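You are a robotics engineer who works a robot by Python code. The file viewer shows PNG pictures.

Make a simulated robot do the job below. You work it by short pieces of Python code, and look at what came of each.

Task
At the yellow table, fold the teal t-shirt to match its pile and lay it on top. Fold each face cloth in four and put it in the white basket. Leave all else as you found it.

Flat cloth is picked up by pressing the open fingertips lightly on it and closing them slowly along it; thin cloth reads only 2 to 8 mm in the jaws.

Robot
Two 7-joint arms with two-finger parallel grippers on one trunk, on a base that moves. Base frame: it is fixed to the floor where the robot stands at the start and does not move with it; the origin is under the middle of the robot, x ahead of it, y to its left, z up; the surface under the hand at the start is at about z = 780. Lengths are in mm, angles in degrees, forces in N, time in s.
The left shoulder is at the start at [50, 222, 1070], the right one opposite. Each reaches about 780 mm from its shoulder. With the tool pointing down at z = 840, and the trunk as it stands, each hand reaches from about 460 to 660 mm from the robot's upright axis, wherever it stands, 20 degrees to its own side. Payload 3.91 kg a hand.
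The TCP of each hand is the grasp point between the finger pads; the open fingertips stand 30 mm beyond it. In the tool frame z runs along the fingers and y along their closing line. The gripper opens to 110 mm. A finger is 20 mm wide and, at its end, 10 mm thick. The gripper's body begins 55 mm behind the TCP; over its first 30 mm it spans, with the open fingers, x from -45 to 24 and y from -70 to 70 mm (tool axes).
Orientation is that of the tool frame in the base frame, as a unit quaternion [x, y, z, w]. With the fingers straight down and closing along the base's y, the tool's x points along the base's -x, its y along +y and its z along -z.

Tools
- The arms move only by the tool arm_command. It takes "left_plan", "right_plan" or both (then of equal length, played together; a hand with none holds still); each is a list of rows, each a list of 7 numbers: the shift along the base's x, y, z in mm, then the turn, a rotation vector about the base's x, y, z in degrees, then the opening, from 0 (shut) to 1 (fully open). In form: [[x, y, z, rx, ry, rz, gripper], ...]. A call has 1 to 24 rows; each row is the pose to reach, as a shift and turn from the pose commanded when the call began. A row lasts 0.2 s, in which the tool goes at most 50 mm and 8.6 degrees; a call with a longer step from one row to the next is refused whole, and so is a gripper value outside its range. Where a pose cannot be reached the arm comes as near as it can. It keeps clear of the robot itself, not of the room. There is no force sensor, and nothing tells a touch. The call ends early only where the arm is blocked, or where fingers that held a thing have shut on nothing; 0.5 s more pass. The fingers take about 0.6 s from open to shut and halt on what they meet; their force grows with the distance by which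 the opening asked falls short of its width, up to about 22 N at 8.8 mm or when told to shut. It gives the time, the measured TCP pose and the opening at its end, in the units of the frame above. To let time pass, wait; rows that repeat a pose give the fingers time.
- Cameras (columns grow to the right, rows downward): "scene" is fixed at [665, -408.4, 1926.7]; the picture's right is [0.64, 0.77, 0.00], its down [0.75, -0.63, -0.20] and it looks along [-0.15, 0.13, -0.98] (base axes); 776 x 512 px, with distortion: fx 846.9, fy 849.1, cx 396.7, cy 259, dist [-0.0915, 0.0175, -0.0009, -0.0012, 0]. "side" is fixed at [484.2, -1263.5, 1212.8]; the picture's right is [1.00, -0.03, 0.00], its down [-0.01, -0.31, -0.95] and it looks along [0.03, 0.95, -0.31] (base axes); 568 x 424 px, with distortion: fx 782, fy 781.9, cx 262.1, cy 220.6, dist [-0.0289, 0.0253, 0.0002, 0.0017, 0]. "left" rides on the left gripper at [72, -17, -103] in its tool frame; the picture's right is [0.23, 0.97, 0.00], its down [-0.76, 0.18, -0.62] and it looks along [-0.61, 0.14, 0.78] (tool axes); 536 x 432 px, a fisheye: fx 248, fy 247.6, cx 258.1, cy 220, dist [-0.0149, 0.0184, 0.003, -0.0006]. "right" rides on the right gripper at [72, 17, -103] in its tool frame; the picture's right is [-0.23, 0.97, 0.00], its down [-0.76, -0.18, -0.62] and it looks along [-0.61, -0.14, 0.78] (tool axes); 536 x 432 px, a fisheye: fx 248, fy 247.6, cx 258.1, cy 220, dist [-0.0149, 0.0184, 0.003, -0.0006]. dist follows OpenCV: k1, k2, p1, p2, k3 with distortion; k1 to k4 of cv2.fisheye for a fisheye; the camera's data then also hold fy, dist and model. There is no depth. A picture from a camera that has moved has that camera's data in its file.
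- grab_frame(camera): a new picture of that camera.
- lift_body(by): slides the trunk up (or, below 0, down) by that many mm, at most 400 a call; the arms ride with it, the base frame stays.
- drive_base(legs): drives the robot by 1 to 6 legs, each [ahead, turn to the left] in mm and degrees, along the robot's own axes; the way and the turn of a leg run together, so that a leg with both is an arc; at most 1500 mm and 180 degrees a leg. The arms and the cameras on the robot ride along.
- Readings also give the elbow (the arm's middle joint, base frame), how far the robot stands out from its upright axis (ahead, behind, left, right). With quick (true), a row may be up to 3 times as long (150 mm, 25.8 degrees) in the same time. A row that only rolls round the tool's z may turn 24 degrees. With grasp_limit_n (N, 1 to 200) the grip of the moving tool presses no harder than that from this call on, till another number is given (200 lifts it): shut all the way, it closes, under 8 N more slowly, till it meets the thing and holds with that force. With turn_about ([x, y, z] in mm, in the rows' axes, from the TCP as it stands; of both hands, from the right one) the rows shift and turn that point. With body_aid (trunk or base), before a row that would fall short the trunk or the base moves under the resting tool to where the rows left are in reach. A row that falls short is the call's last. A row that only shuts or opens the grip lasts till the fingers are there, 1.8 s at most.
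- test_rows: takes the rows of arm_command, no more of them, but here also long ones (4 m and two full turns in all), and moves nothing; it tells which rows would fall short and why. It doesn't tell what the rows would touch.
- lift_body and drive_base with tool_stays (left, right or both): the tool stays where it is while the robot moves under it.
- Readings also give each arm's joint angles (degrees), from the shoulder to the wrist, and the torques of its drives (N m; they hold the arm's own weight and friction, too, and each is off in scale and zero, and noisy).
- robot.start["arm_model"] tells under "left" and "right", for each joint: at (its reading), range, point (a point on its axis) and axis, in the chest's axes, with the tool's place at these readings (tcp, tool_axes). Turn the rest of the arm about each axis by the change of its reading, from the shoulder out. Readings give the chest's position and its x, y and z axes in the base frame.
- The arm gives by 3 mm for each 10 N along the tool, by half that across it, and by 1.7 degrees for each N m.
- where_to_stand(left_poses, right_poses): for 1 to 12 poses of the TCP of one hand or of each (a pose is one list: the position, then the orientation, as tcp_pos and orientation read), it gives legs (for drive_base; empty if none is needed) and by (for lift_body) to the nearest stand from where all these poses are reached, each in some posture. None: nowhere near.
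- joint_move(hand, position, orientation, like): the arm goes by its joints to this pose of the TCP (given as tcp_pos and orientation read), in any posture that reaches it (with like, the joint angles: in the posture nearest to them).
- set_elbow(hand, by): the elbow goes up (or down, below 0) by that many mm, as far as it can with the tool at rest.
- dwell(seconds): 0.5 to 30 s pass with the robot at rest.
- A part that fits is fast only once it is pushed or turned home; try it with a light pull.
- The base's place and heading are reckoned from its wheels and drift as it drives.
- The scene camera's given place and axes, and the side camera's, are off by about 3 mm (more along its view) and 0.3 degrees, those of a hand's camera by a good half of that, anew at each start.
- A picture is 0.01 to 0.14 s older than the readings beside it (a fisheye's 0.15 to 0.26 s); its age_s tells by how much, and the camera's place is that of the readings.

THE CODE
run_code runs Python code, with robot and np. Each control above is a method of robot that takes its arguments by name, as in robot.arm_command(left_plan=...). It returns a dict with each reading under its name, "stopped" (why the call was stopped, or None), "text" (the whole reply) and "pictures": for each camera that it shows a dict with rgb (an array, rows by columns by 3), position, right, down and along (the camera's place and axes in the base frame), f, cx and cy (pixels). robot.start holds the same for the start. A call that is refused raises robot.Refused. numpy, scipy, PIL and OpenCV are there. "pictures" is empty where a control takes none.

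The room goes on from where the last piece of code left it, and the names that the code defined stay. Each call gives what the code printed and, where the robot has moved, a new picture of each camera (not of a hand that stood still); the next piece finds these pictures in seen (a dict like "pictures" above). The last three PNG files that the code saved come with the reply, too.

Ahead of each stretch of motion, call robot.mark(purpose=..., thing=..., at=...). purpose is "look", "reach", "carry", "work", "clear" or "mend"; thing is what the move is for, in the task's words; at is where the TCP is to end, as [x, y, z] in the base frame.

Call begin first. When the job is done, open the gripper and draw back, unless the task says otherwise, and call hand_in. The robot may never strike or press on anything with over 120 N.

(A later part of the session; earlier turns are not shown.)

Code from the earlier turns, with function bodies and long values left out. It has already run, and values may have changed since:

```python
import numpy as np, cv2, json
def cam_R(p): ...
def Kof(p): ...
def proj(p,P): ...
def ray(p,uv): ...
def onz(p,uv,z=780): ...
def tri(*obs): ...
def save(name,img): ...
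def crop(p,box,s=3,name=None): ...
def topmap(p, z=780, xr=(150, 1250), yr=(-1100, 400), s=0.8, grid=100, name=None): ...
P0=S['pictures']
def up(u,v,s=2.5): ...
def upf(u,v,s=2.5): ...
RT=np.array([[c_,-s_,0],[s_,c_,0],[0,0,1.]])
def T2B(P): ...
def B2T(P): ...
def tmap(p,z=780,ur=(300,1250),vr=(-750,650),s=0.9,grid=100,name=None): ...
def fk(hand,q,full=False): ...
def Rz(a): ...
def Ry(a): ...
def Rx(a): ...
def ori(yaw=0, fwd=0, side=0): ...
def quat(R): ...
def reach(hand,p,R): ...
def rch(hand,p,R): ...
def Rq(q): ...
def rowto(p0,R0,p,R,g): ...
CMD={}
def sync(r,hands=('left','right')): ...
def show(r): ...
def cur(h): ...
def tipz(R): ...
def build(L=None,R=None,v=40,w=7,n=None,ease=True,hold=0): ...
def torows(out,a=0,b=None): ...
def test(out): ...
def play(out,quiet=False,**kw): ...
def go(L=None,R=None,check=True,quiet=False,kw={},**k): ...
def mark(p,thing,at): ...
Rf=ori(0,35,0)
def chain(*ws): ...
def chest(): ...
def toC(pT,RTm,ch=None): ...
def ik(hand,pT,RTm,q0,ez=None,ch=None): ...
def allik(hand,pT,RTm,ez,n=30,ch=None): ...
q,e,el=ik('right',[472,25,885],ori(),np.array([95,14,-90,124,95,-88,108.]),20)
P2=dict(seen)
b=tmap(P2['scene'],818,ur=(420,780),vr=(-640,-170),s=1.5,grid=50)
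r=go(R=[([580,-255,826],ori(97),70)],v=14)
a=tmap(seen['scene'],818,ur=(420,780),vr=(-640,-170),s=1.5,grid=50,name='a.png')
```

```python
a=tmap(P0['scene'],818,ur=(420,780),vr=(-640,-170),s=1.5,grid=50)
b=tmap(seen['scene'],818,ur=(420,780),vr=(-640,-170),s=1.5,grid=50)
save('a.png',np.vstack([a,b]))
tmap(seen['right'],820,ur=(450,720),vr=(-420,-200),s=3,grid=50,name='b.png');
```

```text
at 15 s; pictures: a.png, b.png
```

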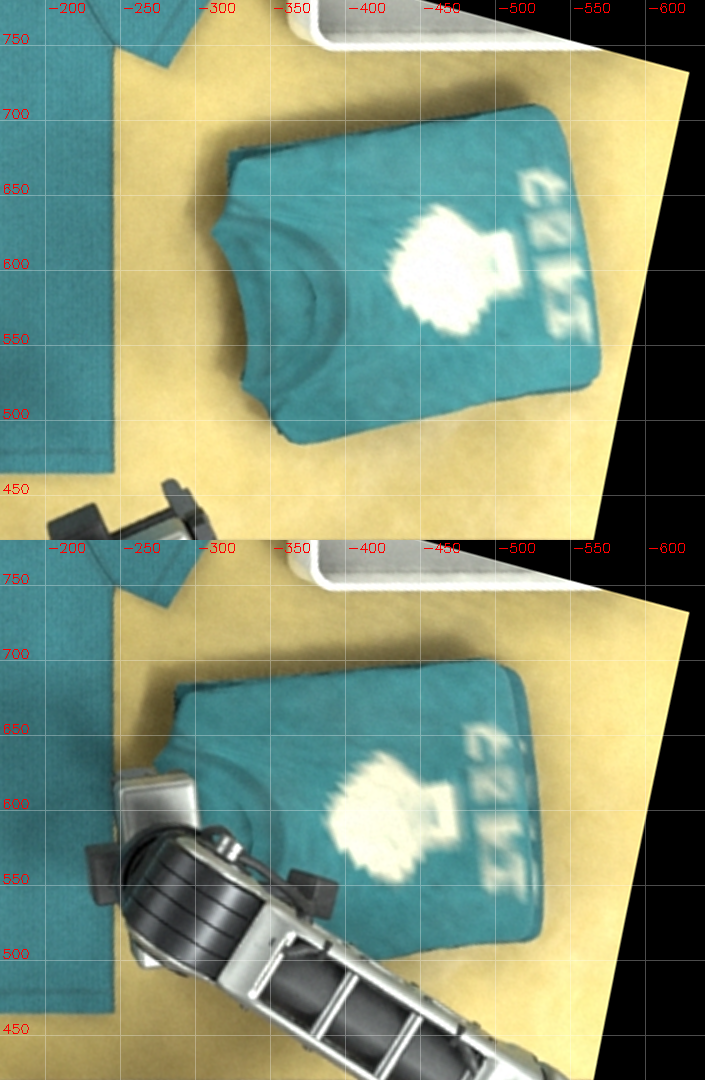

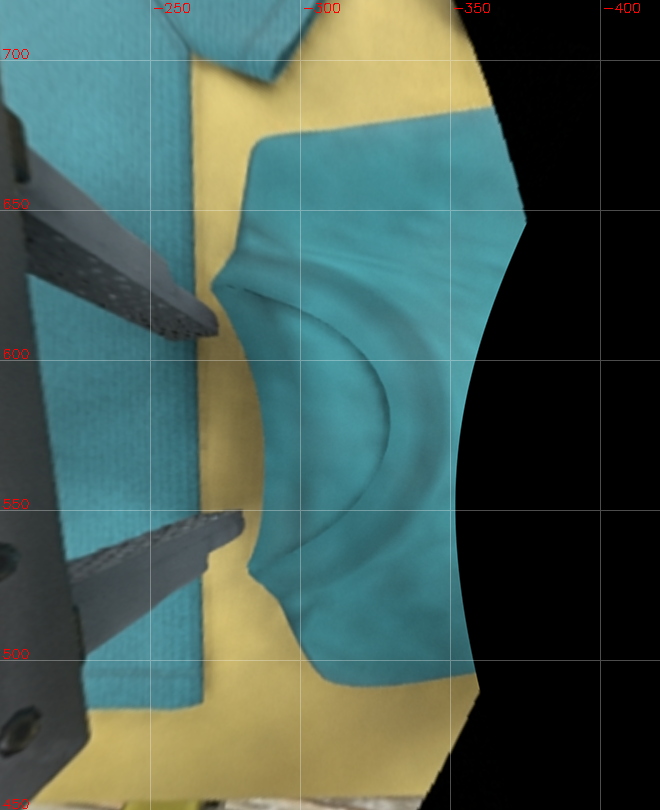

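```python
mark('mend','pile of teal t-shirts',[574,-294,826])
r=go(R=[([574,-294,826],ori(102),70)],v=10,quiet=True)
mark('reach','teal t-shirt',[469,37,811])
r=go(R=[([572,-275,832],ori(100),70),([540,-150,880],ori(50),60),([474,25,850],ori(0),52),([469,37,835],ori(0),52)])
a=tmap(P0['scene'],818,ur=(420,780),vr=(-640,-170),s=1.5,grid=50)
b=tmap(robot.grab_frame(camera='scene')['pictures']['scene'],818,ur=(420,780),vr=(-640,-170),s=1.5,grid=50)
save('a.png',np.vstack([a,b]))
```

```text
6 rows: every row is in reach
19 rows: every row is in reach
t=20.8 stopped=None
left: T[879.7  40.9 850.3] err[-0.3 -0.1  0.3] z[ 0.57  0.   -0.82] y[-0.  1.  0.] gap 51.0 q[86.9, 5.7, -100.4, 53.0, -115.6, 57.6, -122.3] elb[ 561.  232. 1056.] tq[18.02, 0.08, 5.33, -0.4, -0.4, 0.0, -0.13]
right: T[468.9  38.2 834.7] err[-0.1  1.2 -0.3] z[-0. -0. -1.] y[-0.  1. -0.] gap 51.0 q[83.7, 5.8, -95.7, 118.0, 81.6, -87.6, 113.2] elb[ 566. -232. 1041.] tq[10.0, -0.42, 5.48, 0.77, -0.04, 0.11, -0.04]
base T[217.7  -5.6] hd 0.8 chest z 1075.9
at 21 s; pictures: scene, right, side, a.png
```

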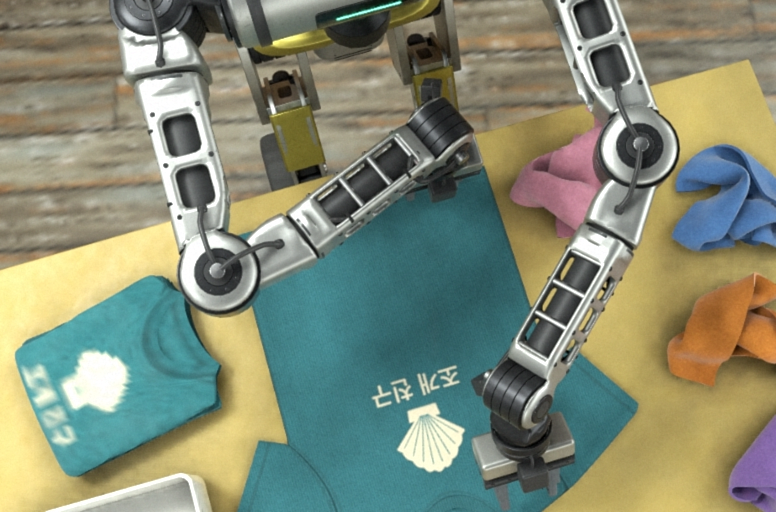

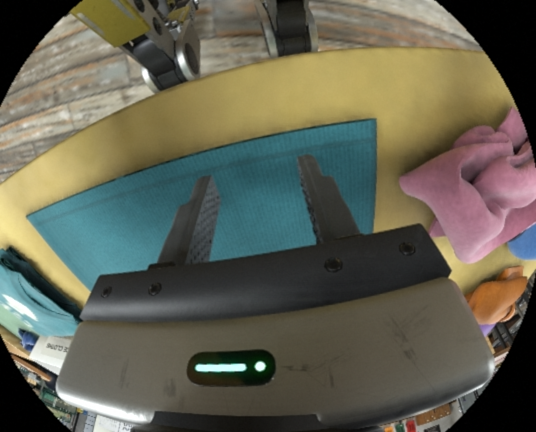

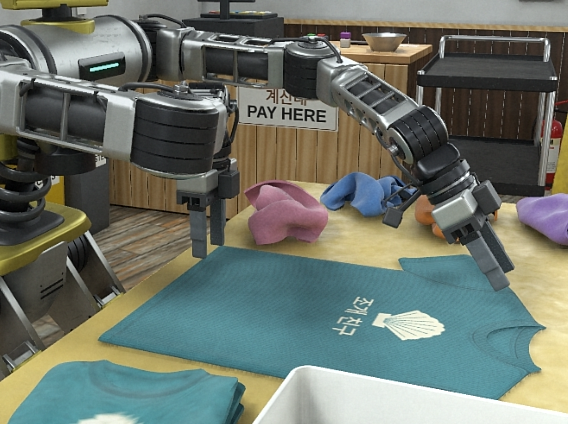

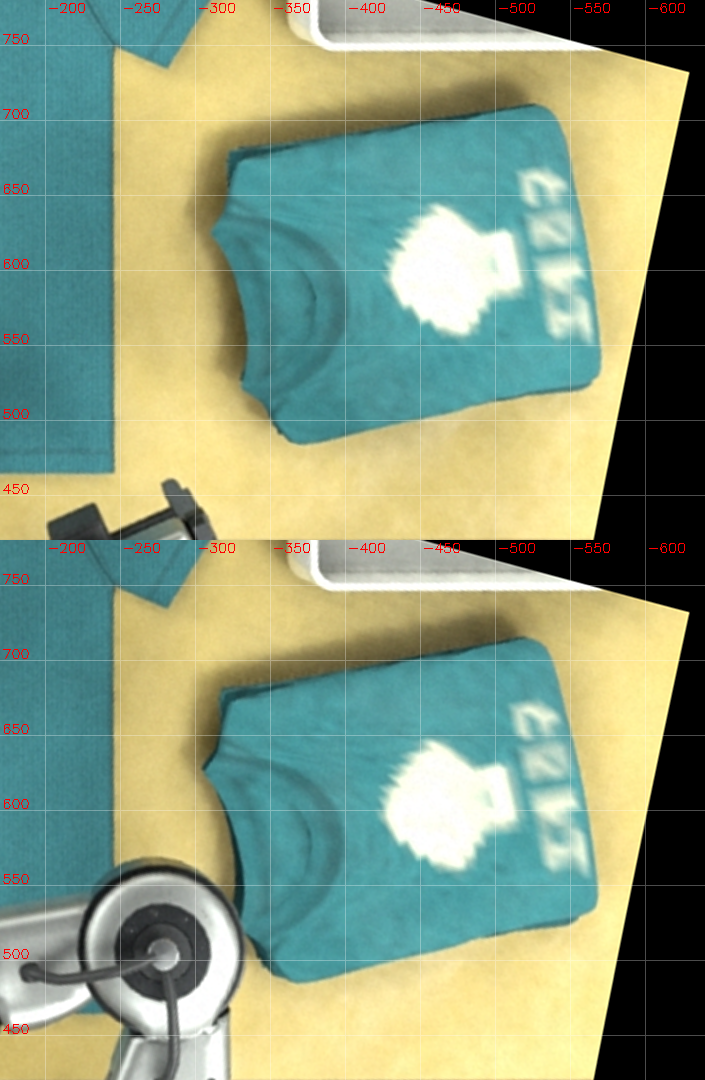

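```python
tmap(seen['right'],785,ur=(420,560),vr=(-260,140),s=3,grid=20,name='a.png');
tmap(P2['left'],785,ur=(800,980),vr=(-150,240),s=3,grid=20,name='b.png');
Lw=[([896,41,812],Rf,52)]; Rw=[([469,37,812],ori(),52)]
for sd_ in (-45,-60):
  L2=[([885,-30,940],Rf,0),([850,10,1080],ori(25,35,-10),0),([760,130,1180],ori(60,30,sd_*0.6),0),([615,170,1215],ori(90,20,sd_),0)]
  R2=[([458,-34,940],ori(),0),([465,-175,1080],ori(25,0,-10),0),([545,-240,1180],ori(60,0,sd_*0.6),0),([615,-262,1215],ori(90,0,sd_),0)]
  test(build(Lw+L2,Rw+R2))
```

```text
23 rows: every row is in reach
24 rows: every row is in reach
at 21 s; pictures: scene, side, a.png, b.png
```

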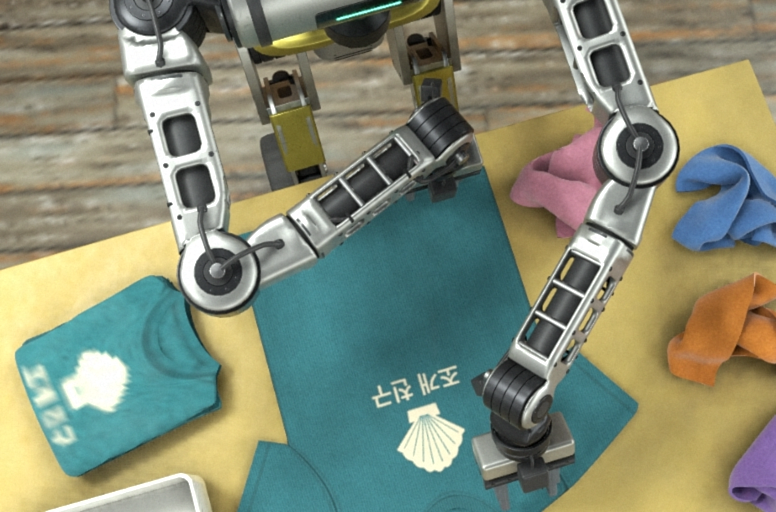

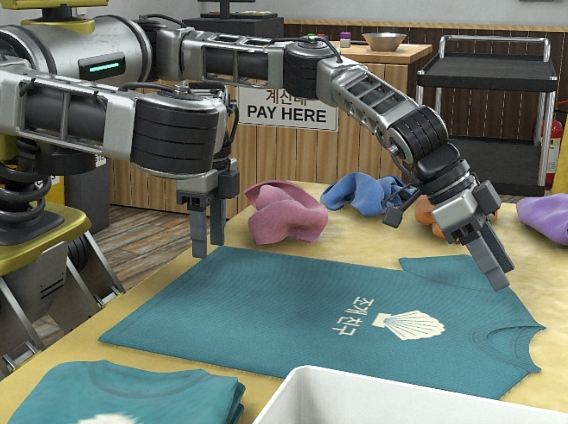

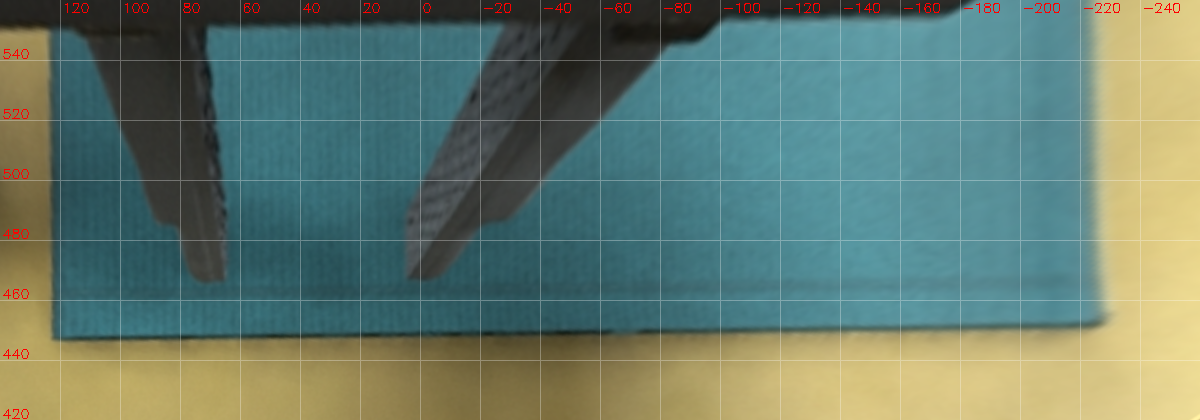

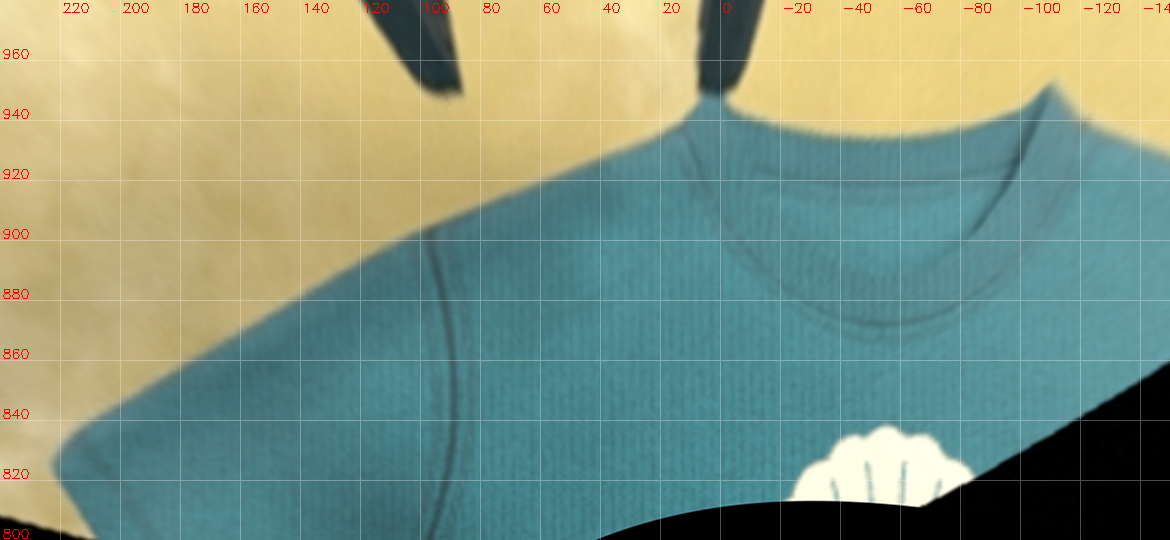

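```python
mark('reach','teal t-shirt',[463,41,809])
r=go(L=[([894,41,822],Rf,52),([896,41,809.5],Rf,52)],R=[([464,41,820],ori(),52),([463,41,809],ori(),52)],v=8)
```

```text
7 rows: every row is in reach
t=22.4 stopped=None
left: T[896.2  40.4 813.3] err[ 0.2 -0.6  3.8] z[ 0.58  0.   -0.82] y[-0.  1.  0.] gap 51.0 q[82.0, 0.3, -100.6, 40.2, -114.9, 52.0, -127.9] elb[ 558.  204. 1031.] tq[14.3, -1.39, 3.37, -0.42, -0.07, 0.11, -0.17]
right: T[463.3  41.8 812.3] err[0.3 0.8 3.3] z[ 0. -0. -1.] y[-0.01  1.   -0.  ] gap 50.8 q[81.2, 4.7, -98.7, 117.0, 77.9, -85.9, 113.9] elb[ 564. -228. 1028.] tq[7.72, -0.57, 3.09, 0.61, 0.05, 0.54, -0.11]
base T[217.6  -5.6] hd 0.8 chest z 1076.3
at 22 s; pictures: scene, right, left, side
```

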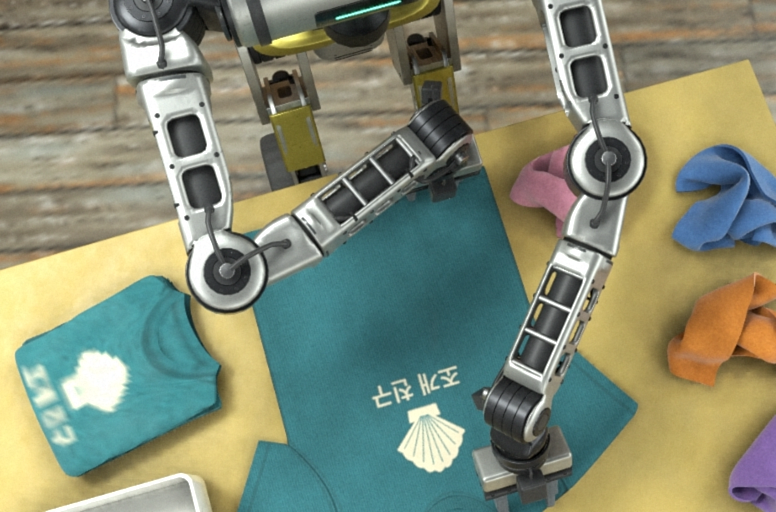

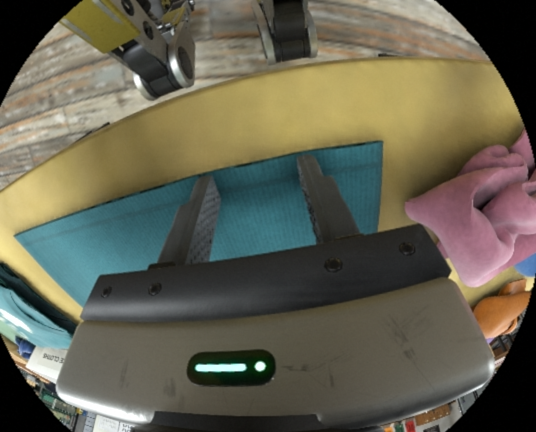

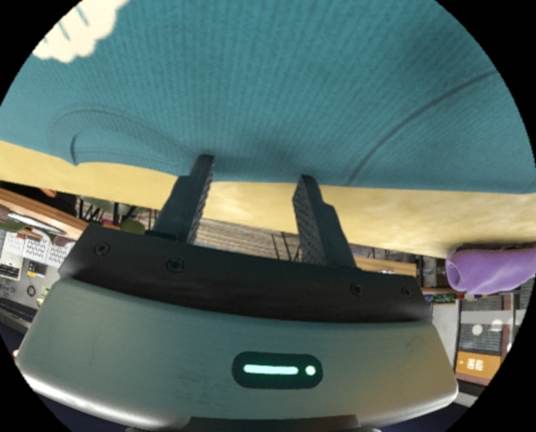

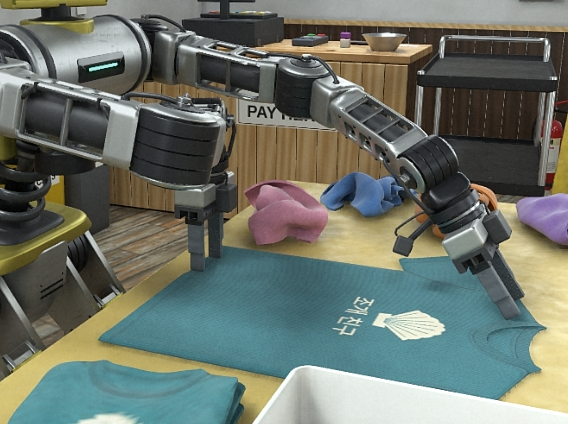

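```python
def closeslow(hands,step=6.5,shift=None,hold=3,dz=0,**kw):
    n=max(int(np.ceil((CMD[h][2]*110-13)/step)) for h in hands); out={}
    for h in hands:
        p,Rm,g=cur(h); sh=np.array((shift or {}).get(h,[0,0,0]),float); gs=list(np.linspace(g,13/110,n+1)[1:])+[0]*(1+hold)
        out[h]=[(p+[0,0,dz]+sh*(1-x/g),Rm,x) for x in gs]
    return play(out,**kw)
mark('work','teal t-shirt',[463,41,850])
r=closeslow(['left','right'],dz=1.5)
r=go(L=[([896,30,850],Rf,0)],R=[([463,30,850],ori(),0)],v=15)
```

```text
t=30.3 stopped=None
left: T[896.1  40.2 813.5] err[ 0.1 -0.8  2.5] z[ 0.58  0.   -0.82] y[-0.  1. -0.] gap 5.8 q[82.1, 0.4, -100.7, 40.5, -114.9, 52.1, -127.6] elb[ 558.  204. 1032.] tq[14.95, -0.55, 3.28, -0.71, -0.13, 0.32, -0.18]
right: T[463.3  42.  812.6] err[0.3 1.  2.1] z[ 0. -0. -1.] y[-0.  1. -0.] gap 5.2 q[81.2, 4.8, -98.5, 117.1, 78.0, -85.9, 113.9] elb[ 564. -228. 1027.] tq[8.81, -0.78, 4.13, 0.92, 0.11, 0.23, -0.08]
base T[217.7  -5.6] hd 0.8 chest z 1075.9
5 rows: every row is in reach
t=31.8 stopped=None
left: T[895.8  29.4 850.2] err[-0.2 -0.6  0.2] z[ 0.57  0.   -0.82] y[-0.  1.  0.] gap 5.2 q[85.9, -0.1, -99.4, 42.1, -113.1, 56.3, -128.0] elb[ 560.  202. 1051.] tq[18.64, -0.59, 4.6, -0.2, -0.42, 0.05, -0.09]
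right: T[463.6  30.2 849.9] err[ 0.6  0.2 -0.1] z[-0. -0. -1.] y[-0.  1. -0.] gap 5.2 q[84.6, 7.1, -93.5, 120.8, 83.4, -89.2, 114.4] elb[ 566. -240. 1047.] tq[10.13, -0.34, 5.34, 0.77, 0.12, 0.08, -0.11]
base T[217.7  -5.6] hd 0.8 chest z 1075.9
at 32 s; pictures: scene, right, left, side
```

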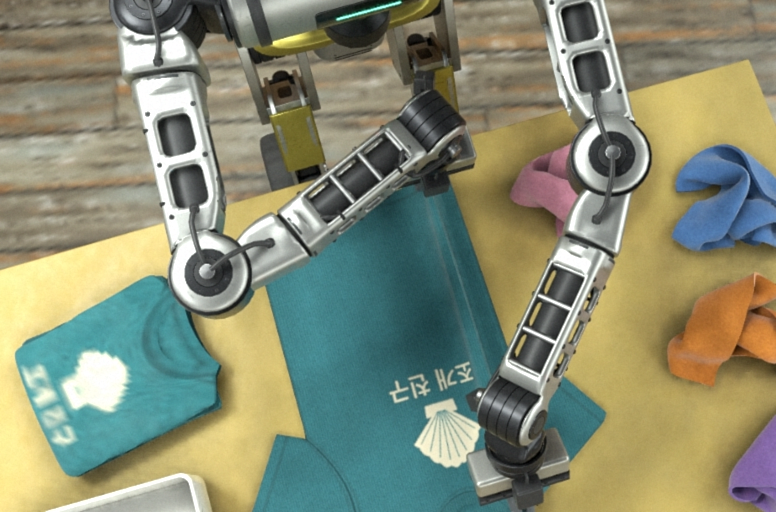

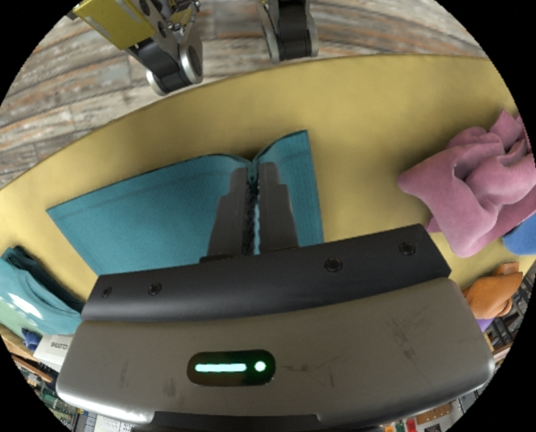

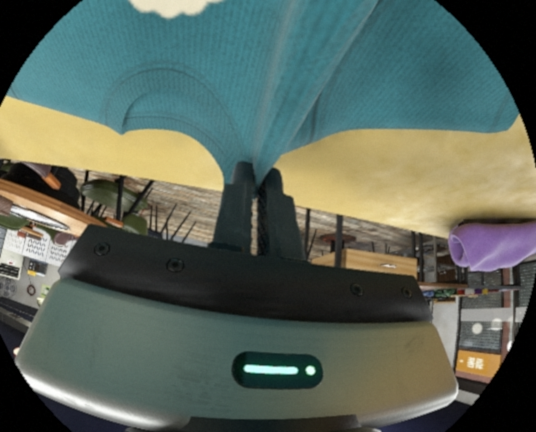

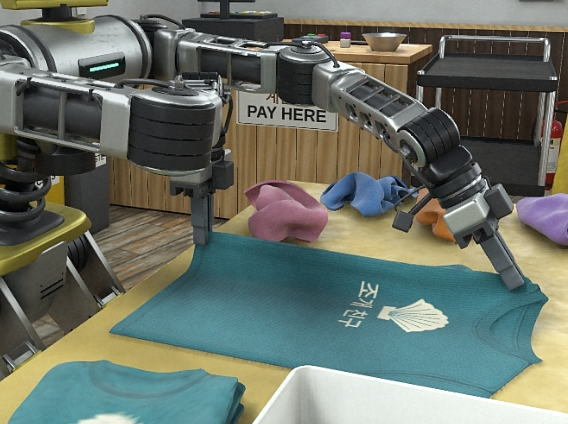

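```python
def lowest(p,R,gap=0):
    pts=[[x,y,z] for x in(-45,24) for y in(-70,70) for z in(-55,-85)]
    cam=[[x,y,z] for x in(58,92) for y in(-35,35) for z in(-88,-120)]
    tip=[[x,y,30] for x in(-10,10) for y in(-gap/2-10,gap/2+10)]
    return [round(min((np.array(p)+R@np.array(q,float))[2] for q in s),1) for s in(tip,pts,cam)]
def tcp(pp,R,d=22): return np.array(pp,float)-R[:,2]*d
def pinch(h,d=22): p,R,g=cur(h); return p+R[:,2]*d
D=np.linalg.norm(pinch('left')-pinch('right')); print(D,pinch('left'),pinch('right'))
def pair(c,yaw,side,fl,D=D,dl=(0,0,0),dr=(0,0,0),g=0):
    ax=Rz(yaw)@np.array([1.,0,0]); Rl=ori(yaw,fl,side); Rr=ori(yaw,0,side); c=np.array(c,float)
    return (tcp(c+ax*D/2+dl,Rl),Rl,g),(tcp(c-ax*D/2+dr,Rr),Rr,g)
def pairs(*ps): return [p[0] for p in ps],[p[1] for p in ps]
up_=[pair([680,-15,930],2,0,35),pair([660,-50,1060],22,-10,33),pair([630,-45,1150],58,-28,30),pair([612,-39,1178],90,-40,27)]
dn=[pair([680,-39,1090],90,-40,27),pair([780,-39,990],90,-35,27),pair([850,-39,925],90,-35,27),pair([790,-39,880],90,-35,27),pair([700,-39,840],90,-35,27),pair([625,-39,806],90,-35,27)]
test(build(*pairs(*(up_+dn))))
print(lowest(*dn[-1][0][:2],25),lowest(*dn[-1][1][:2],25))
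mark('work','teal t-shirt',up_[-1][1][0])
r=go(*pairs(*up_),v=30,w=5.5)
```

```text
445.6364427271276 [908.6186816   30.         831.97865503] [463.  30. 828.]
38 rows: every row is in reach
[np.float64(783.5), np.float64(813.1), np.float64(832.0)] [np.float64(786.5), np.float64(828.9), np.float64(876.0)]
25 rows: every row is in reach
t=37.9 stopped=None
left: T[ 599.6  174.2 1192.9] err[ 0.2  0.4 -0.1] z[ 0.57  0.45 -0.68] y[-0.77  0.   -0.64] gap 4.9 q[150.2, 31.7, -104.4, 112.3, -81.6, 106.4, -13.9] elb[ 397.  360. 1302.] tq[8.03, -1.78, 4.17, -4.23, -0.69, 0.71, -0.12]
right: T[ 598.6 -261.9 1195.1] err[ 0.7 -0.1  0.2] z[ 0.64 -0.01 -0.77] y[-0.77 -0.   -0.64] gap 4.9 q[141.5, 63.7, -89.3, 117.5, 99.2, -98.1, -35.3] elb[ 366. -483. 1193.] tq[6.87, -4.98, 3.94, -3.09, -0.62, 0.3, -0.06]
base T[217.7  -5.6] hd 0.8 chest z 1076.0
at 38 s; pictures: scene, right, left, side
```

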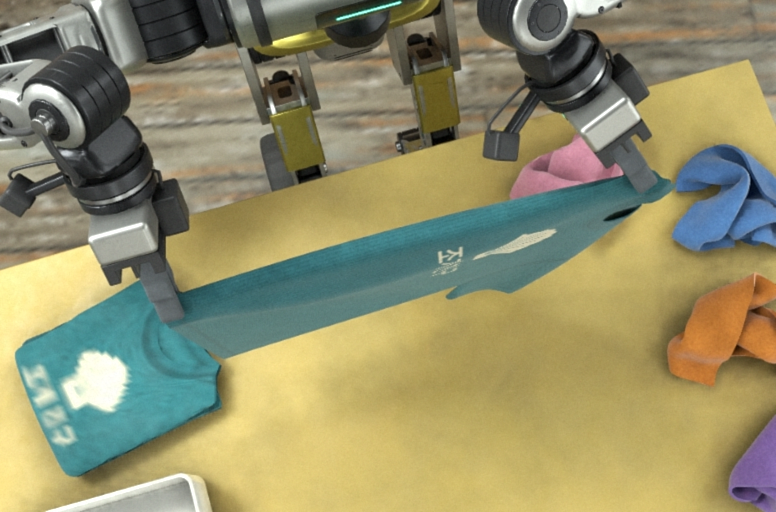

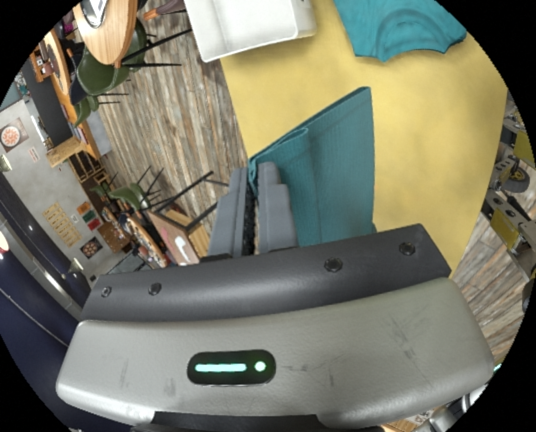

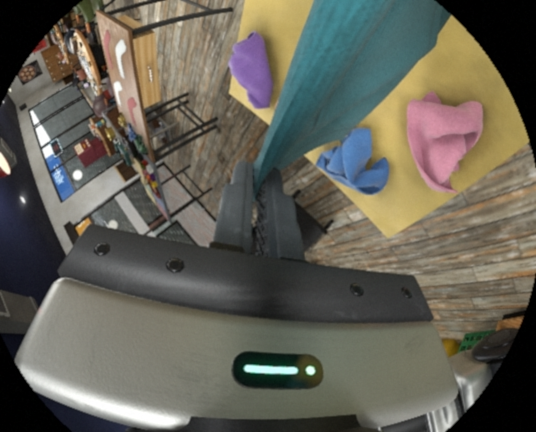

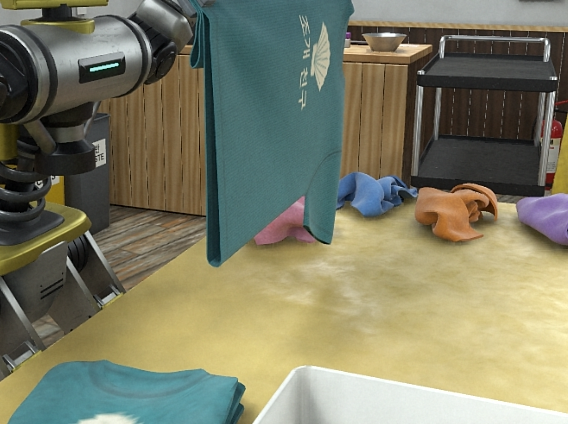

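```python
P3=dict(seen)
def triT(*obs):
    X,e=tri(*obs); return B2T(X).round(1),[x.tolist() for x in e]
print('hem corner',triT((P3['scene'],(226,358)),(P3['side'],(215,266))), triT((P3['right'],(367,87)),(P3['side'],(215,266))))
print('sleeve tip',triT((P3['scene'],(511,293)),(P3['side'],(328,244))))
print('sleeve low',triT((P3['scene'],(448,298)),(P3['side'],(305,228))))
crop(P3['side'],(170,0,380,280),4,'a.png')
tmap(P3['right'],872,ur=(650,1200),vr=(-720,-250),s=1.6,grid=50,name='b.png');
tmap(P3['left'],800,ur=(380,1150),vr=(100,650),s=1.3,grid=50,name='c.png');
```

```text
hem corner (array([ 630.1, -280.1,  918.7]), [[-2.4, -3.2], [4.6, 0.8]]) (array([ 624.6, -272.1,  917.4]), [[2.0, -1.3], [3.0, -1.3]])
sleeve tip (array([639.6,  87.4, 822.7]), [[-1.7, -2.7], [2.9, 0.2]])
sleeve low (array([6.308e+02, 4.000e-01, 8.737e+02]), [[-1.2, -1.8], [1.9, 0.2]])
at 38 s; pictures: a.png, b.png, c.png
```

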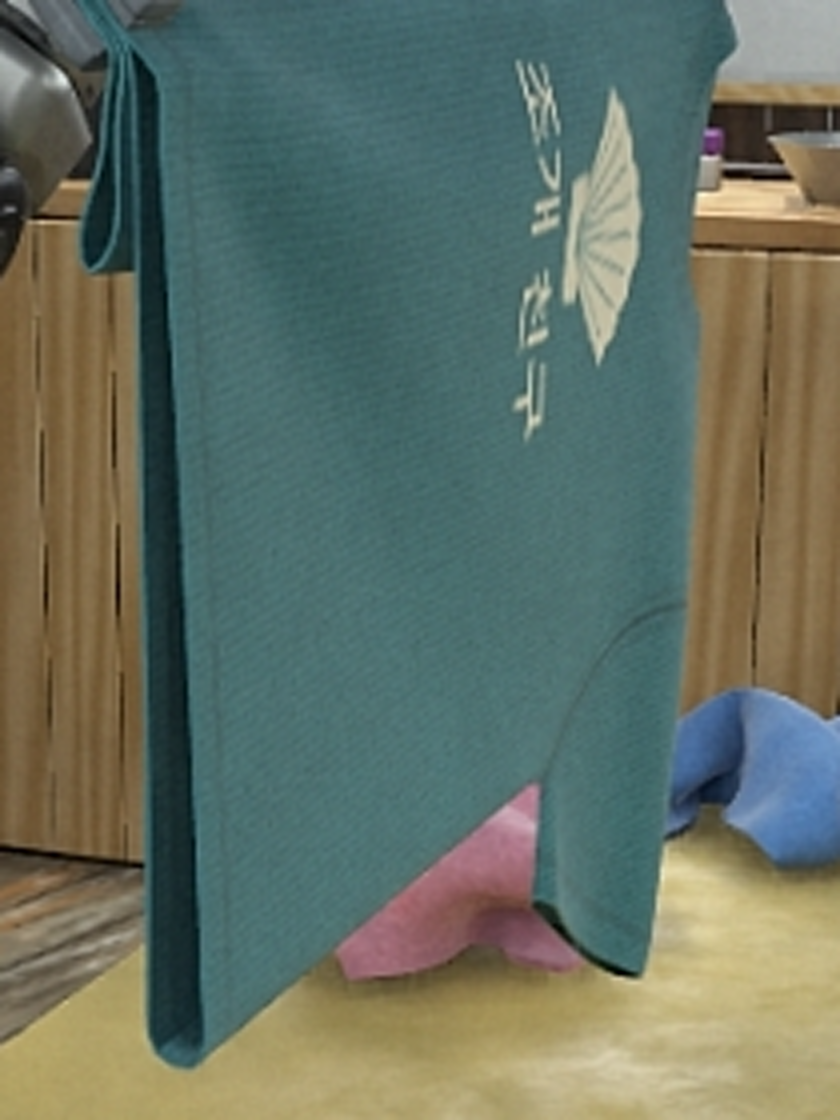

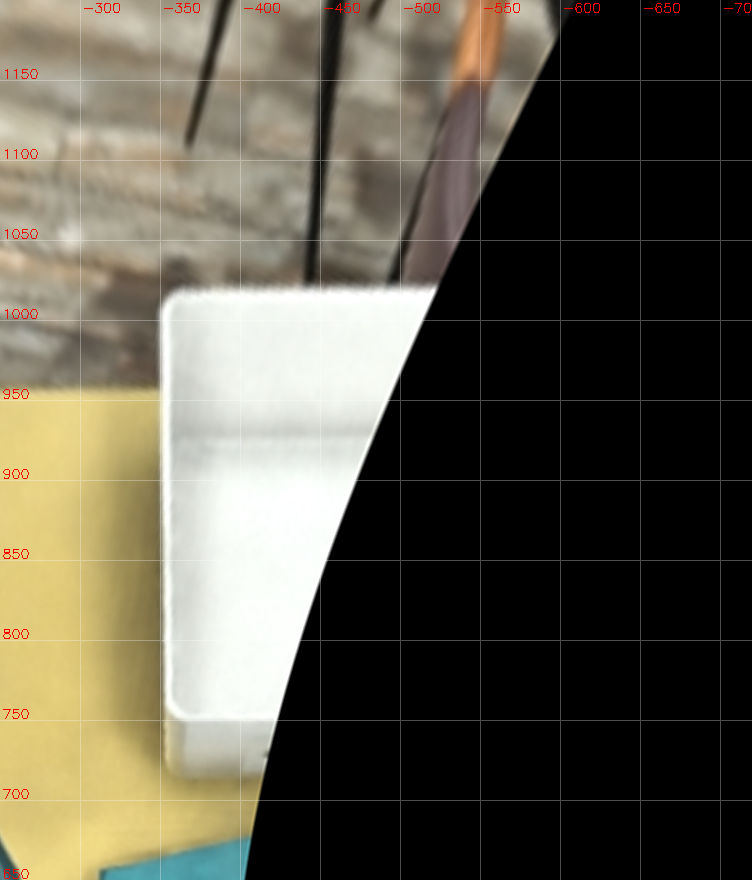

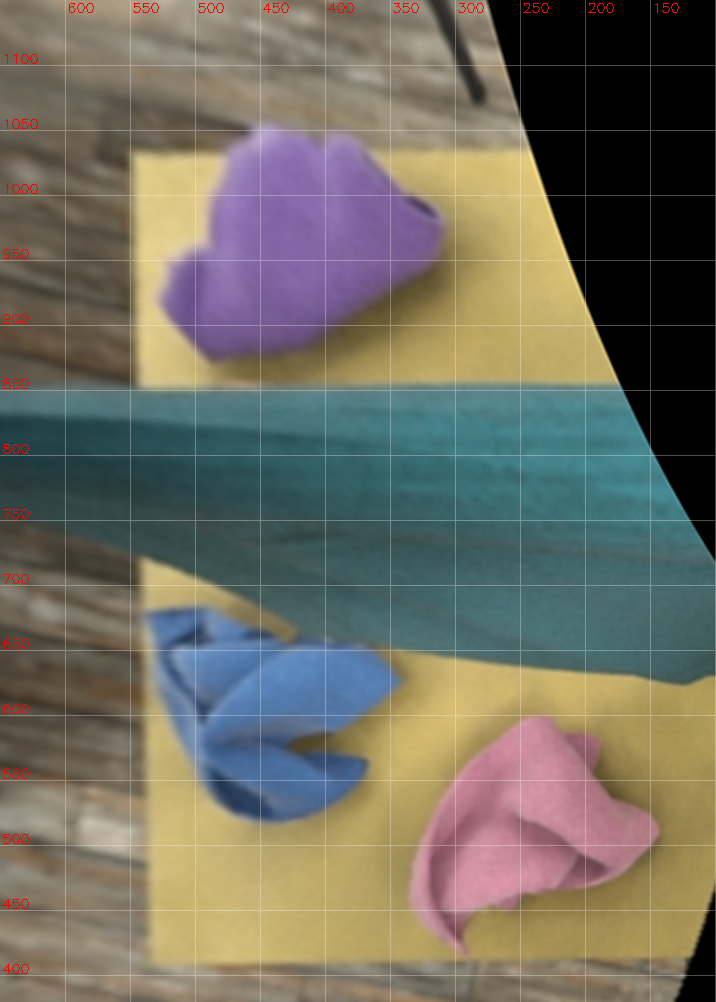

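```python
dn=[pair([606,-39,1142],90,-40,27),pair([655,-39,1094],90,-38,27),pair([715,-39,1037],90,-36,27),pair([785,-39,975],90,-35,27),pair([803,-39,955],90,-35,27)]
bk=[pair([768,-39,912],90,-35,27),pair([728,-39,865],90,-35,27),pair([672,-39,828],90,-35,27)]
mark('work','teal t-shirt',bk[-1][1][0])
r=go(*pairs(*(dn+bk)),v=23)
```

```text
23 rows: every row is in reach
t=43.0 stopped=None
left: T[660.3 173.8 844.5] err[-0.4 -0.   0.4] z[ 0.51  0.45 -0.73] y[-0.82 -0.   -0.57] gap 4.9 q[108.1, 22.4, -129.2, 117.2, -120.5, 85.5, 18.0] elb[ 533.  321. 1151.] tq[12.8, -0.26, 4.92, -0.86, -0.33, 0.81, -0.18]
right: T[ 659.3 -261.2  845.9] err[-0.1  0.6 -0.1] z[ 0.58 -0.   -0.82] y[-0.82  0.   -0.58] gap 4.9 q[97.8, 68.1, -115.6, 128.2, 45.0, -60.6, -14.1] elb[ 401. -493. 1084.] tq[8.34, -0.44, 5.29, 0.61, -0.4, 0.01, -0.12]
base T[217.7  -5.6] hd 0.8 chest z 1075.8
at 43 s; pictures: scene, right, left, side
```

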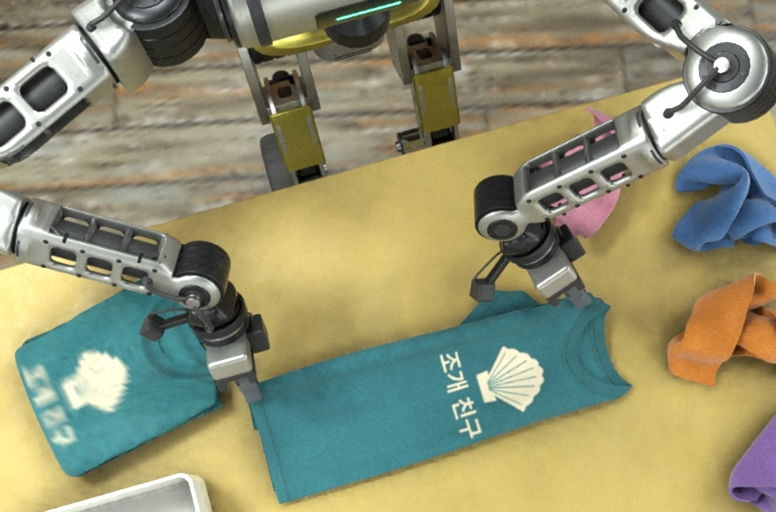

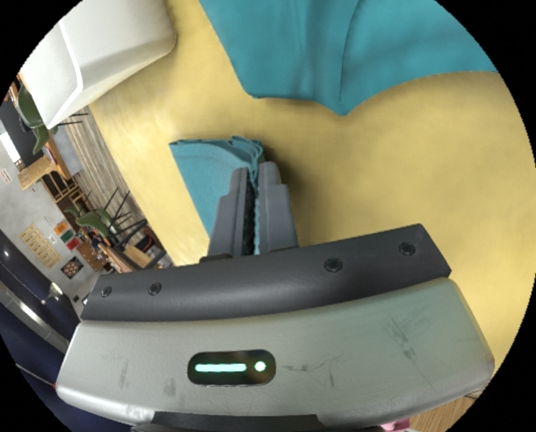

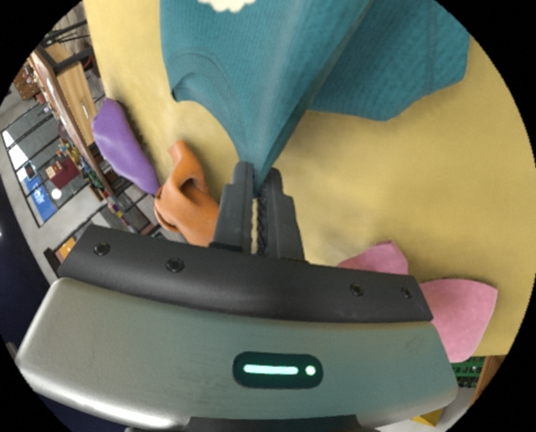

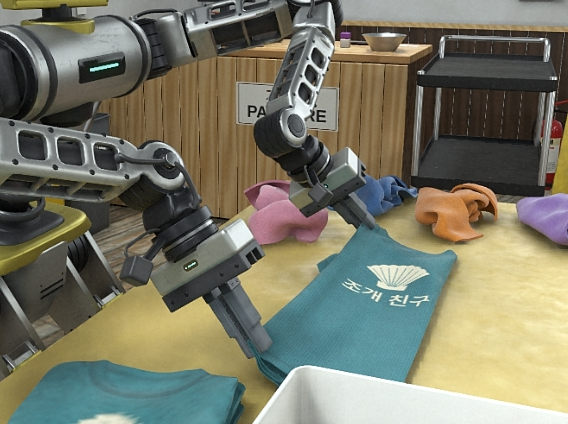

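```python
tmap(seen['scene'],792,ur=(560,900),vr=(-330,270),s=2,grid=50,name='a.png');
crop(seen['side'],(200,200,480,400),4,'b.png');
crop(seen['right'],(150,110,310,220),6,'c.png');
```

```text
at 43 s; pictures: a.png, b.png, c.png
```

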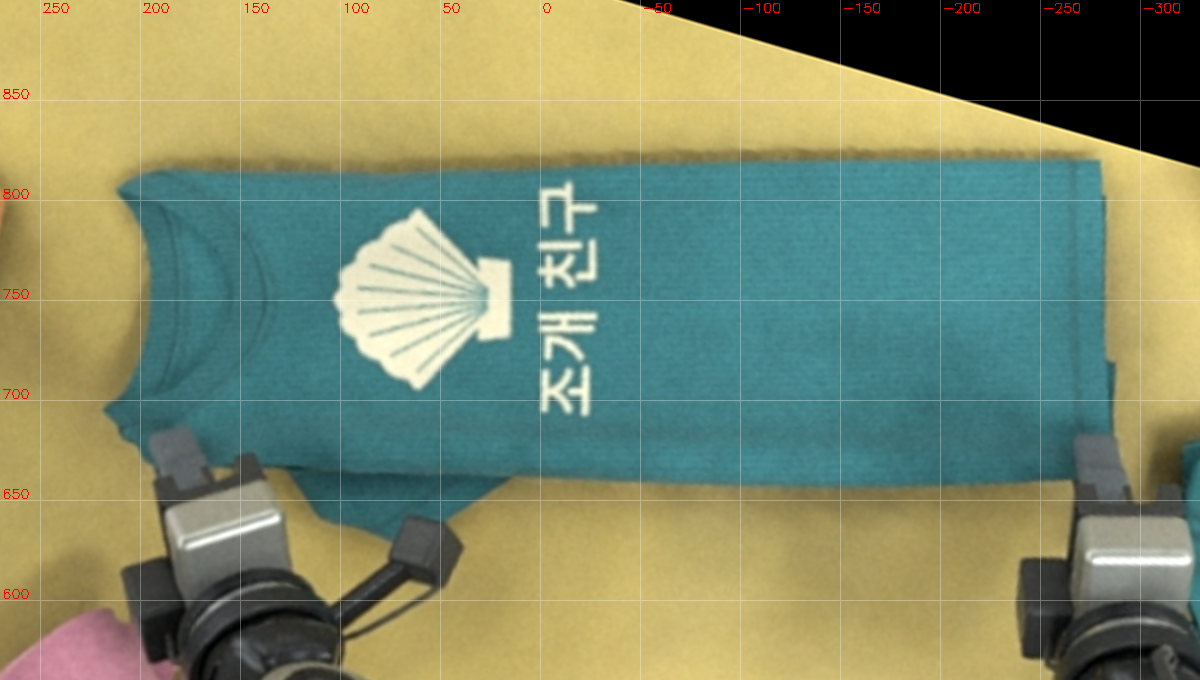

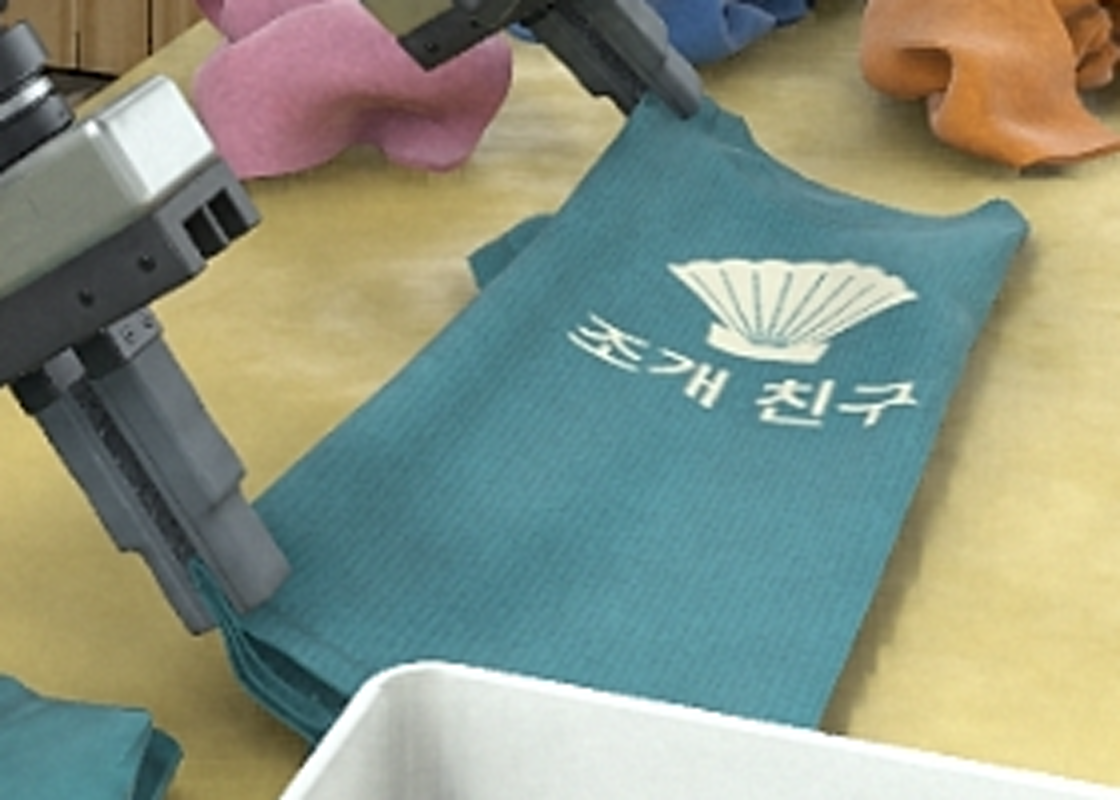

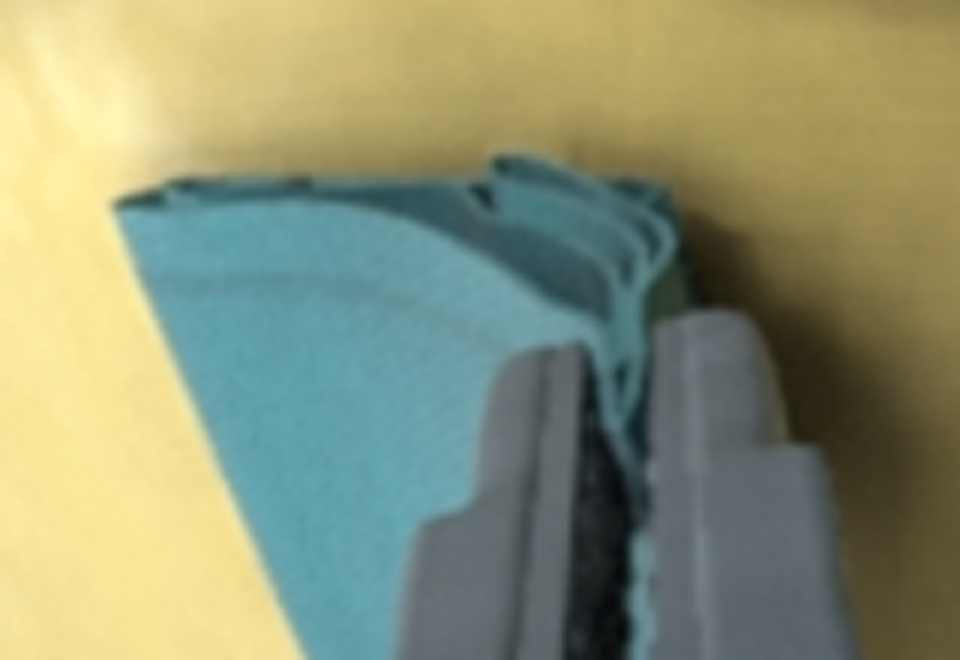

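```python
bk=[pair([640,-39,818],90,-35,27,dl=(-2,0,0)),pair([613,-39,807],90,-35,27,dl=(-4,0,2))]
mark('work','teal t-shirt',bk[-1][1][0])
r=go(*pairs(*bk),v=12)
def snap(*cams): return [robot.grab_frame(camera=c)['pictures'][c] for c in cams]
tmap(snap('scene')[0],792,ur=(520,860),vr=(-330,270),s=2,grid=50,name='a.png');
```

```text
7 rows: every row is in reach
t=44.9 stopped=None
left: T[597.8 173.4 824.9] err[ 0.  -0.4 -0.2] z[ 0.51  0.45 -0.73] y[-0.82 -0.   -0.57] gap 4.9 q[104.8, 21.5, -130.5, 128.0, -123.6, 91.7, 30.1] elb[ 539.  317. 1135.] tq[11.37, -0.9, 4.44, 0.45, -0.19, 1.06, -0.1]
right: T[ 600.3 -261.4  824.9] err[-0.   0.4 -0.1] z[ 0.58 -0.   -0.82] y[-0.82  0.   -0.58] gap 4.9 q[92.4, 74.6, -117.8, 138.8, 34.1, -63.5, -8.2] elb[ 370. -507. 1071.] tq[6.5, -0.02, 4.47, 1.17, -0.57, 0.13, -0.08]
base T[217.7  -5.6] hd 0.8 chest z 1075.8
at 45 s; pictures: scene, right, left, side, a.png
```

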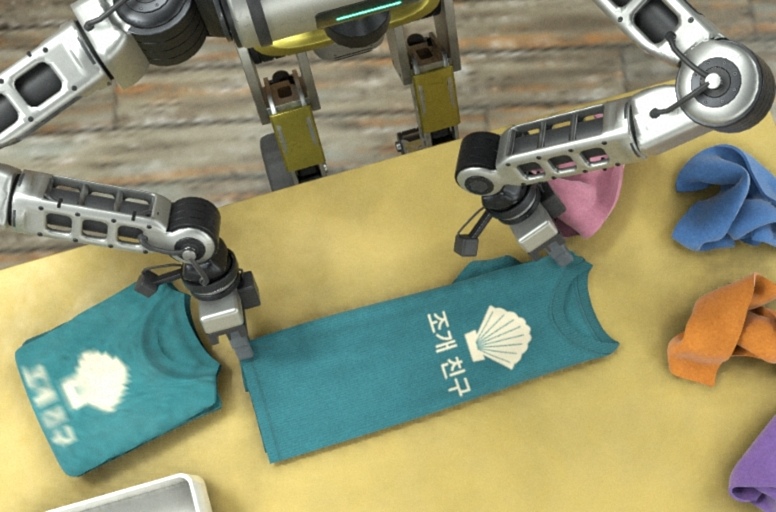

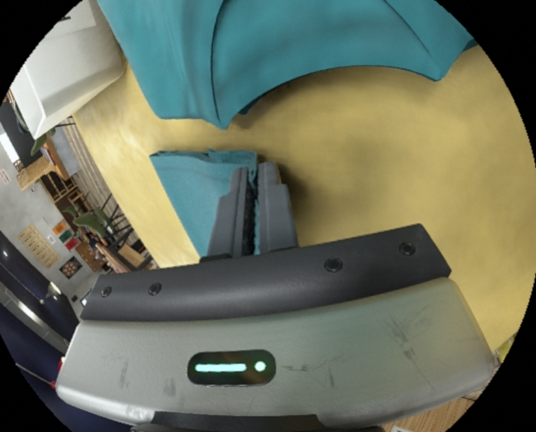

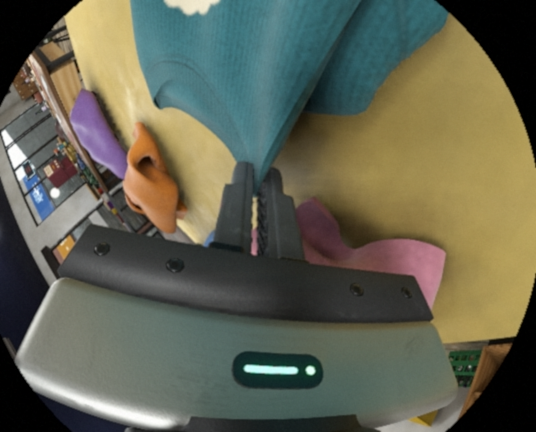

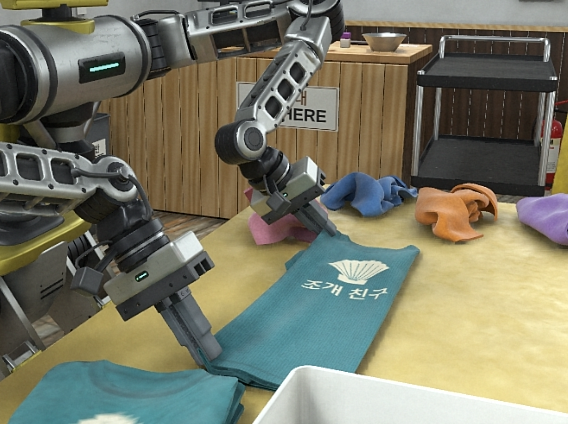

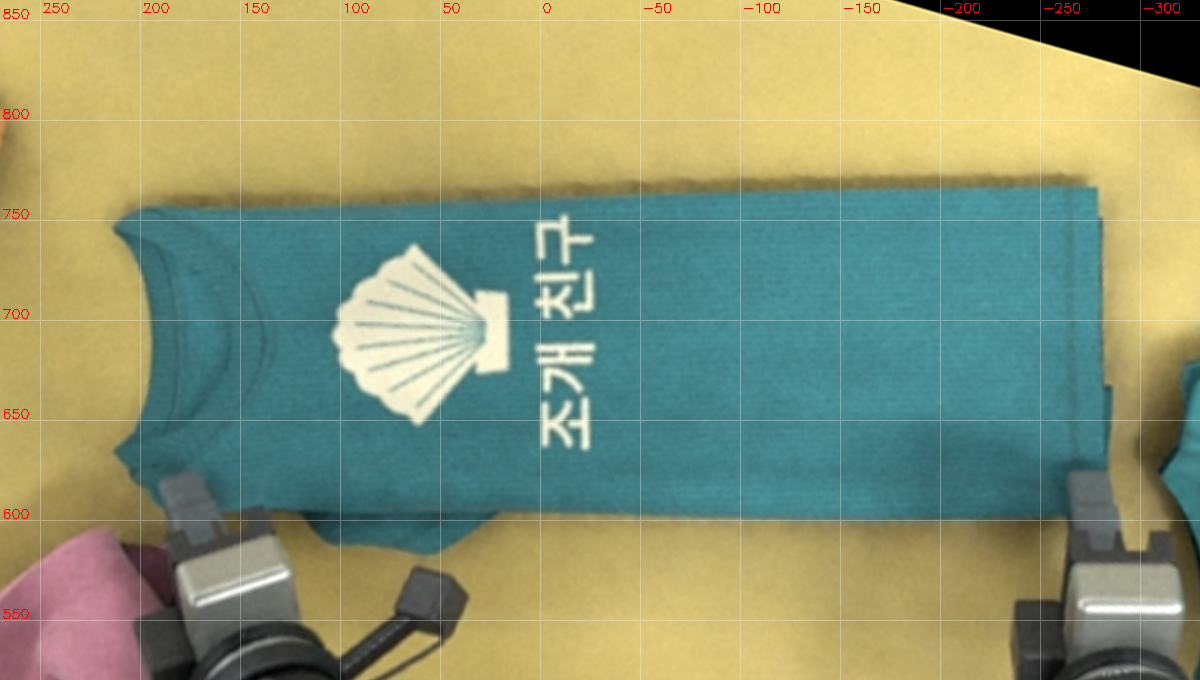

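```python
dl=np.array([7,0,7.])
re=[pair([680,-39,885],90,-35,27),pair([745,-39,965],90,-35,27,dl=dl,dr=-dl),pair([788,-39,975],90,-35,27,dl=dl,dr=-dl)]
bk=[pair([745,-39,938],90,-35,27,dl=dl,dr=-dl),pair([700,-39,890],90,-35,27,dl=dl,dr=-dl),pair([660,-39,848],90,-35,27,dl=dl*.6,dr=-dl*.6),pair([628,-39,820],90,-35,27)]
mark('mend','teal t-shirt',bk[-1][1][0])
r=go(*pairs(*(re+bk)),v=23)
tmap(snap('scene')[0],792,ur=(520,860),vr=(-330,270),s=2,grid=50,name='a.png');
```

```text
23 rows: every row is in reach
t=50.0 stopped=None
left: T[616.5 173.7 836.3] err[-0.3 -0.2  0.2] z[ 0.51  0.45 -0.73] y[-0.82 -0.   -0.57] gap 4.9 q[106.3, 22.6, -129.3, 125.4, -122.4, 90.3, 25.7] elb[ 535.  322. 1143.] tq[11.87, -1.08, 4.46, -0.06, -0.43, 0.96, -0.07]
right: T[ 615.1 -261.6  837.4] err[-0.3  0.2 -0.6] z[ 0.58 -0.   -0.82] y[-0.82  0.   -0.58] gap 4.9 q[95.1, 73.5, -116.8, 136.8, 38.6, -63.3, -10.4] elb[ 375. -505. 1077.] tq[7.35, -0.75, 4.93, 1.1, -0.39, -0.01, -0.1]
base T[217.7  -5.6] hd 0.8 chest z 1076.5
at 50 s; pictures: scene, right, left, side, a.png
```

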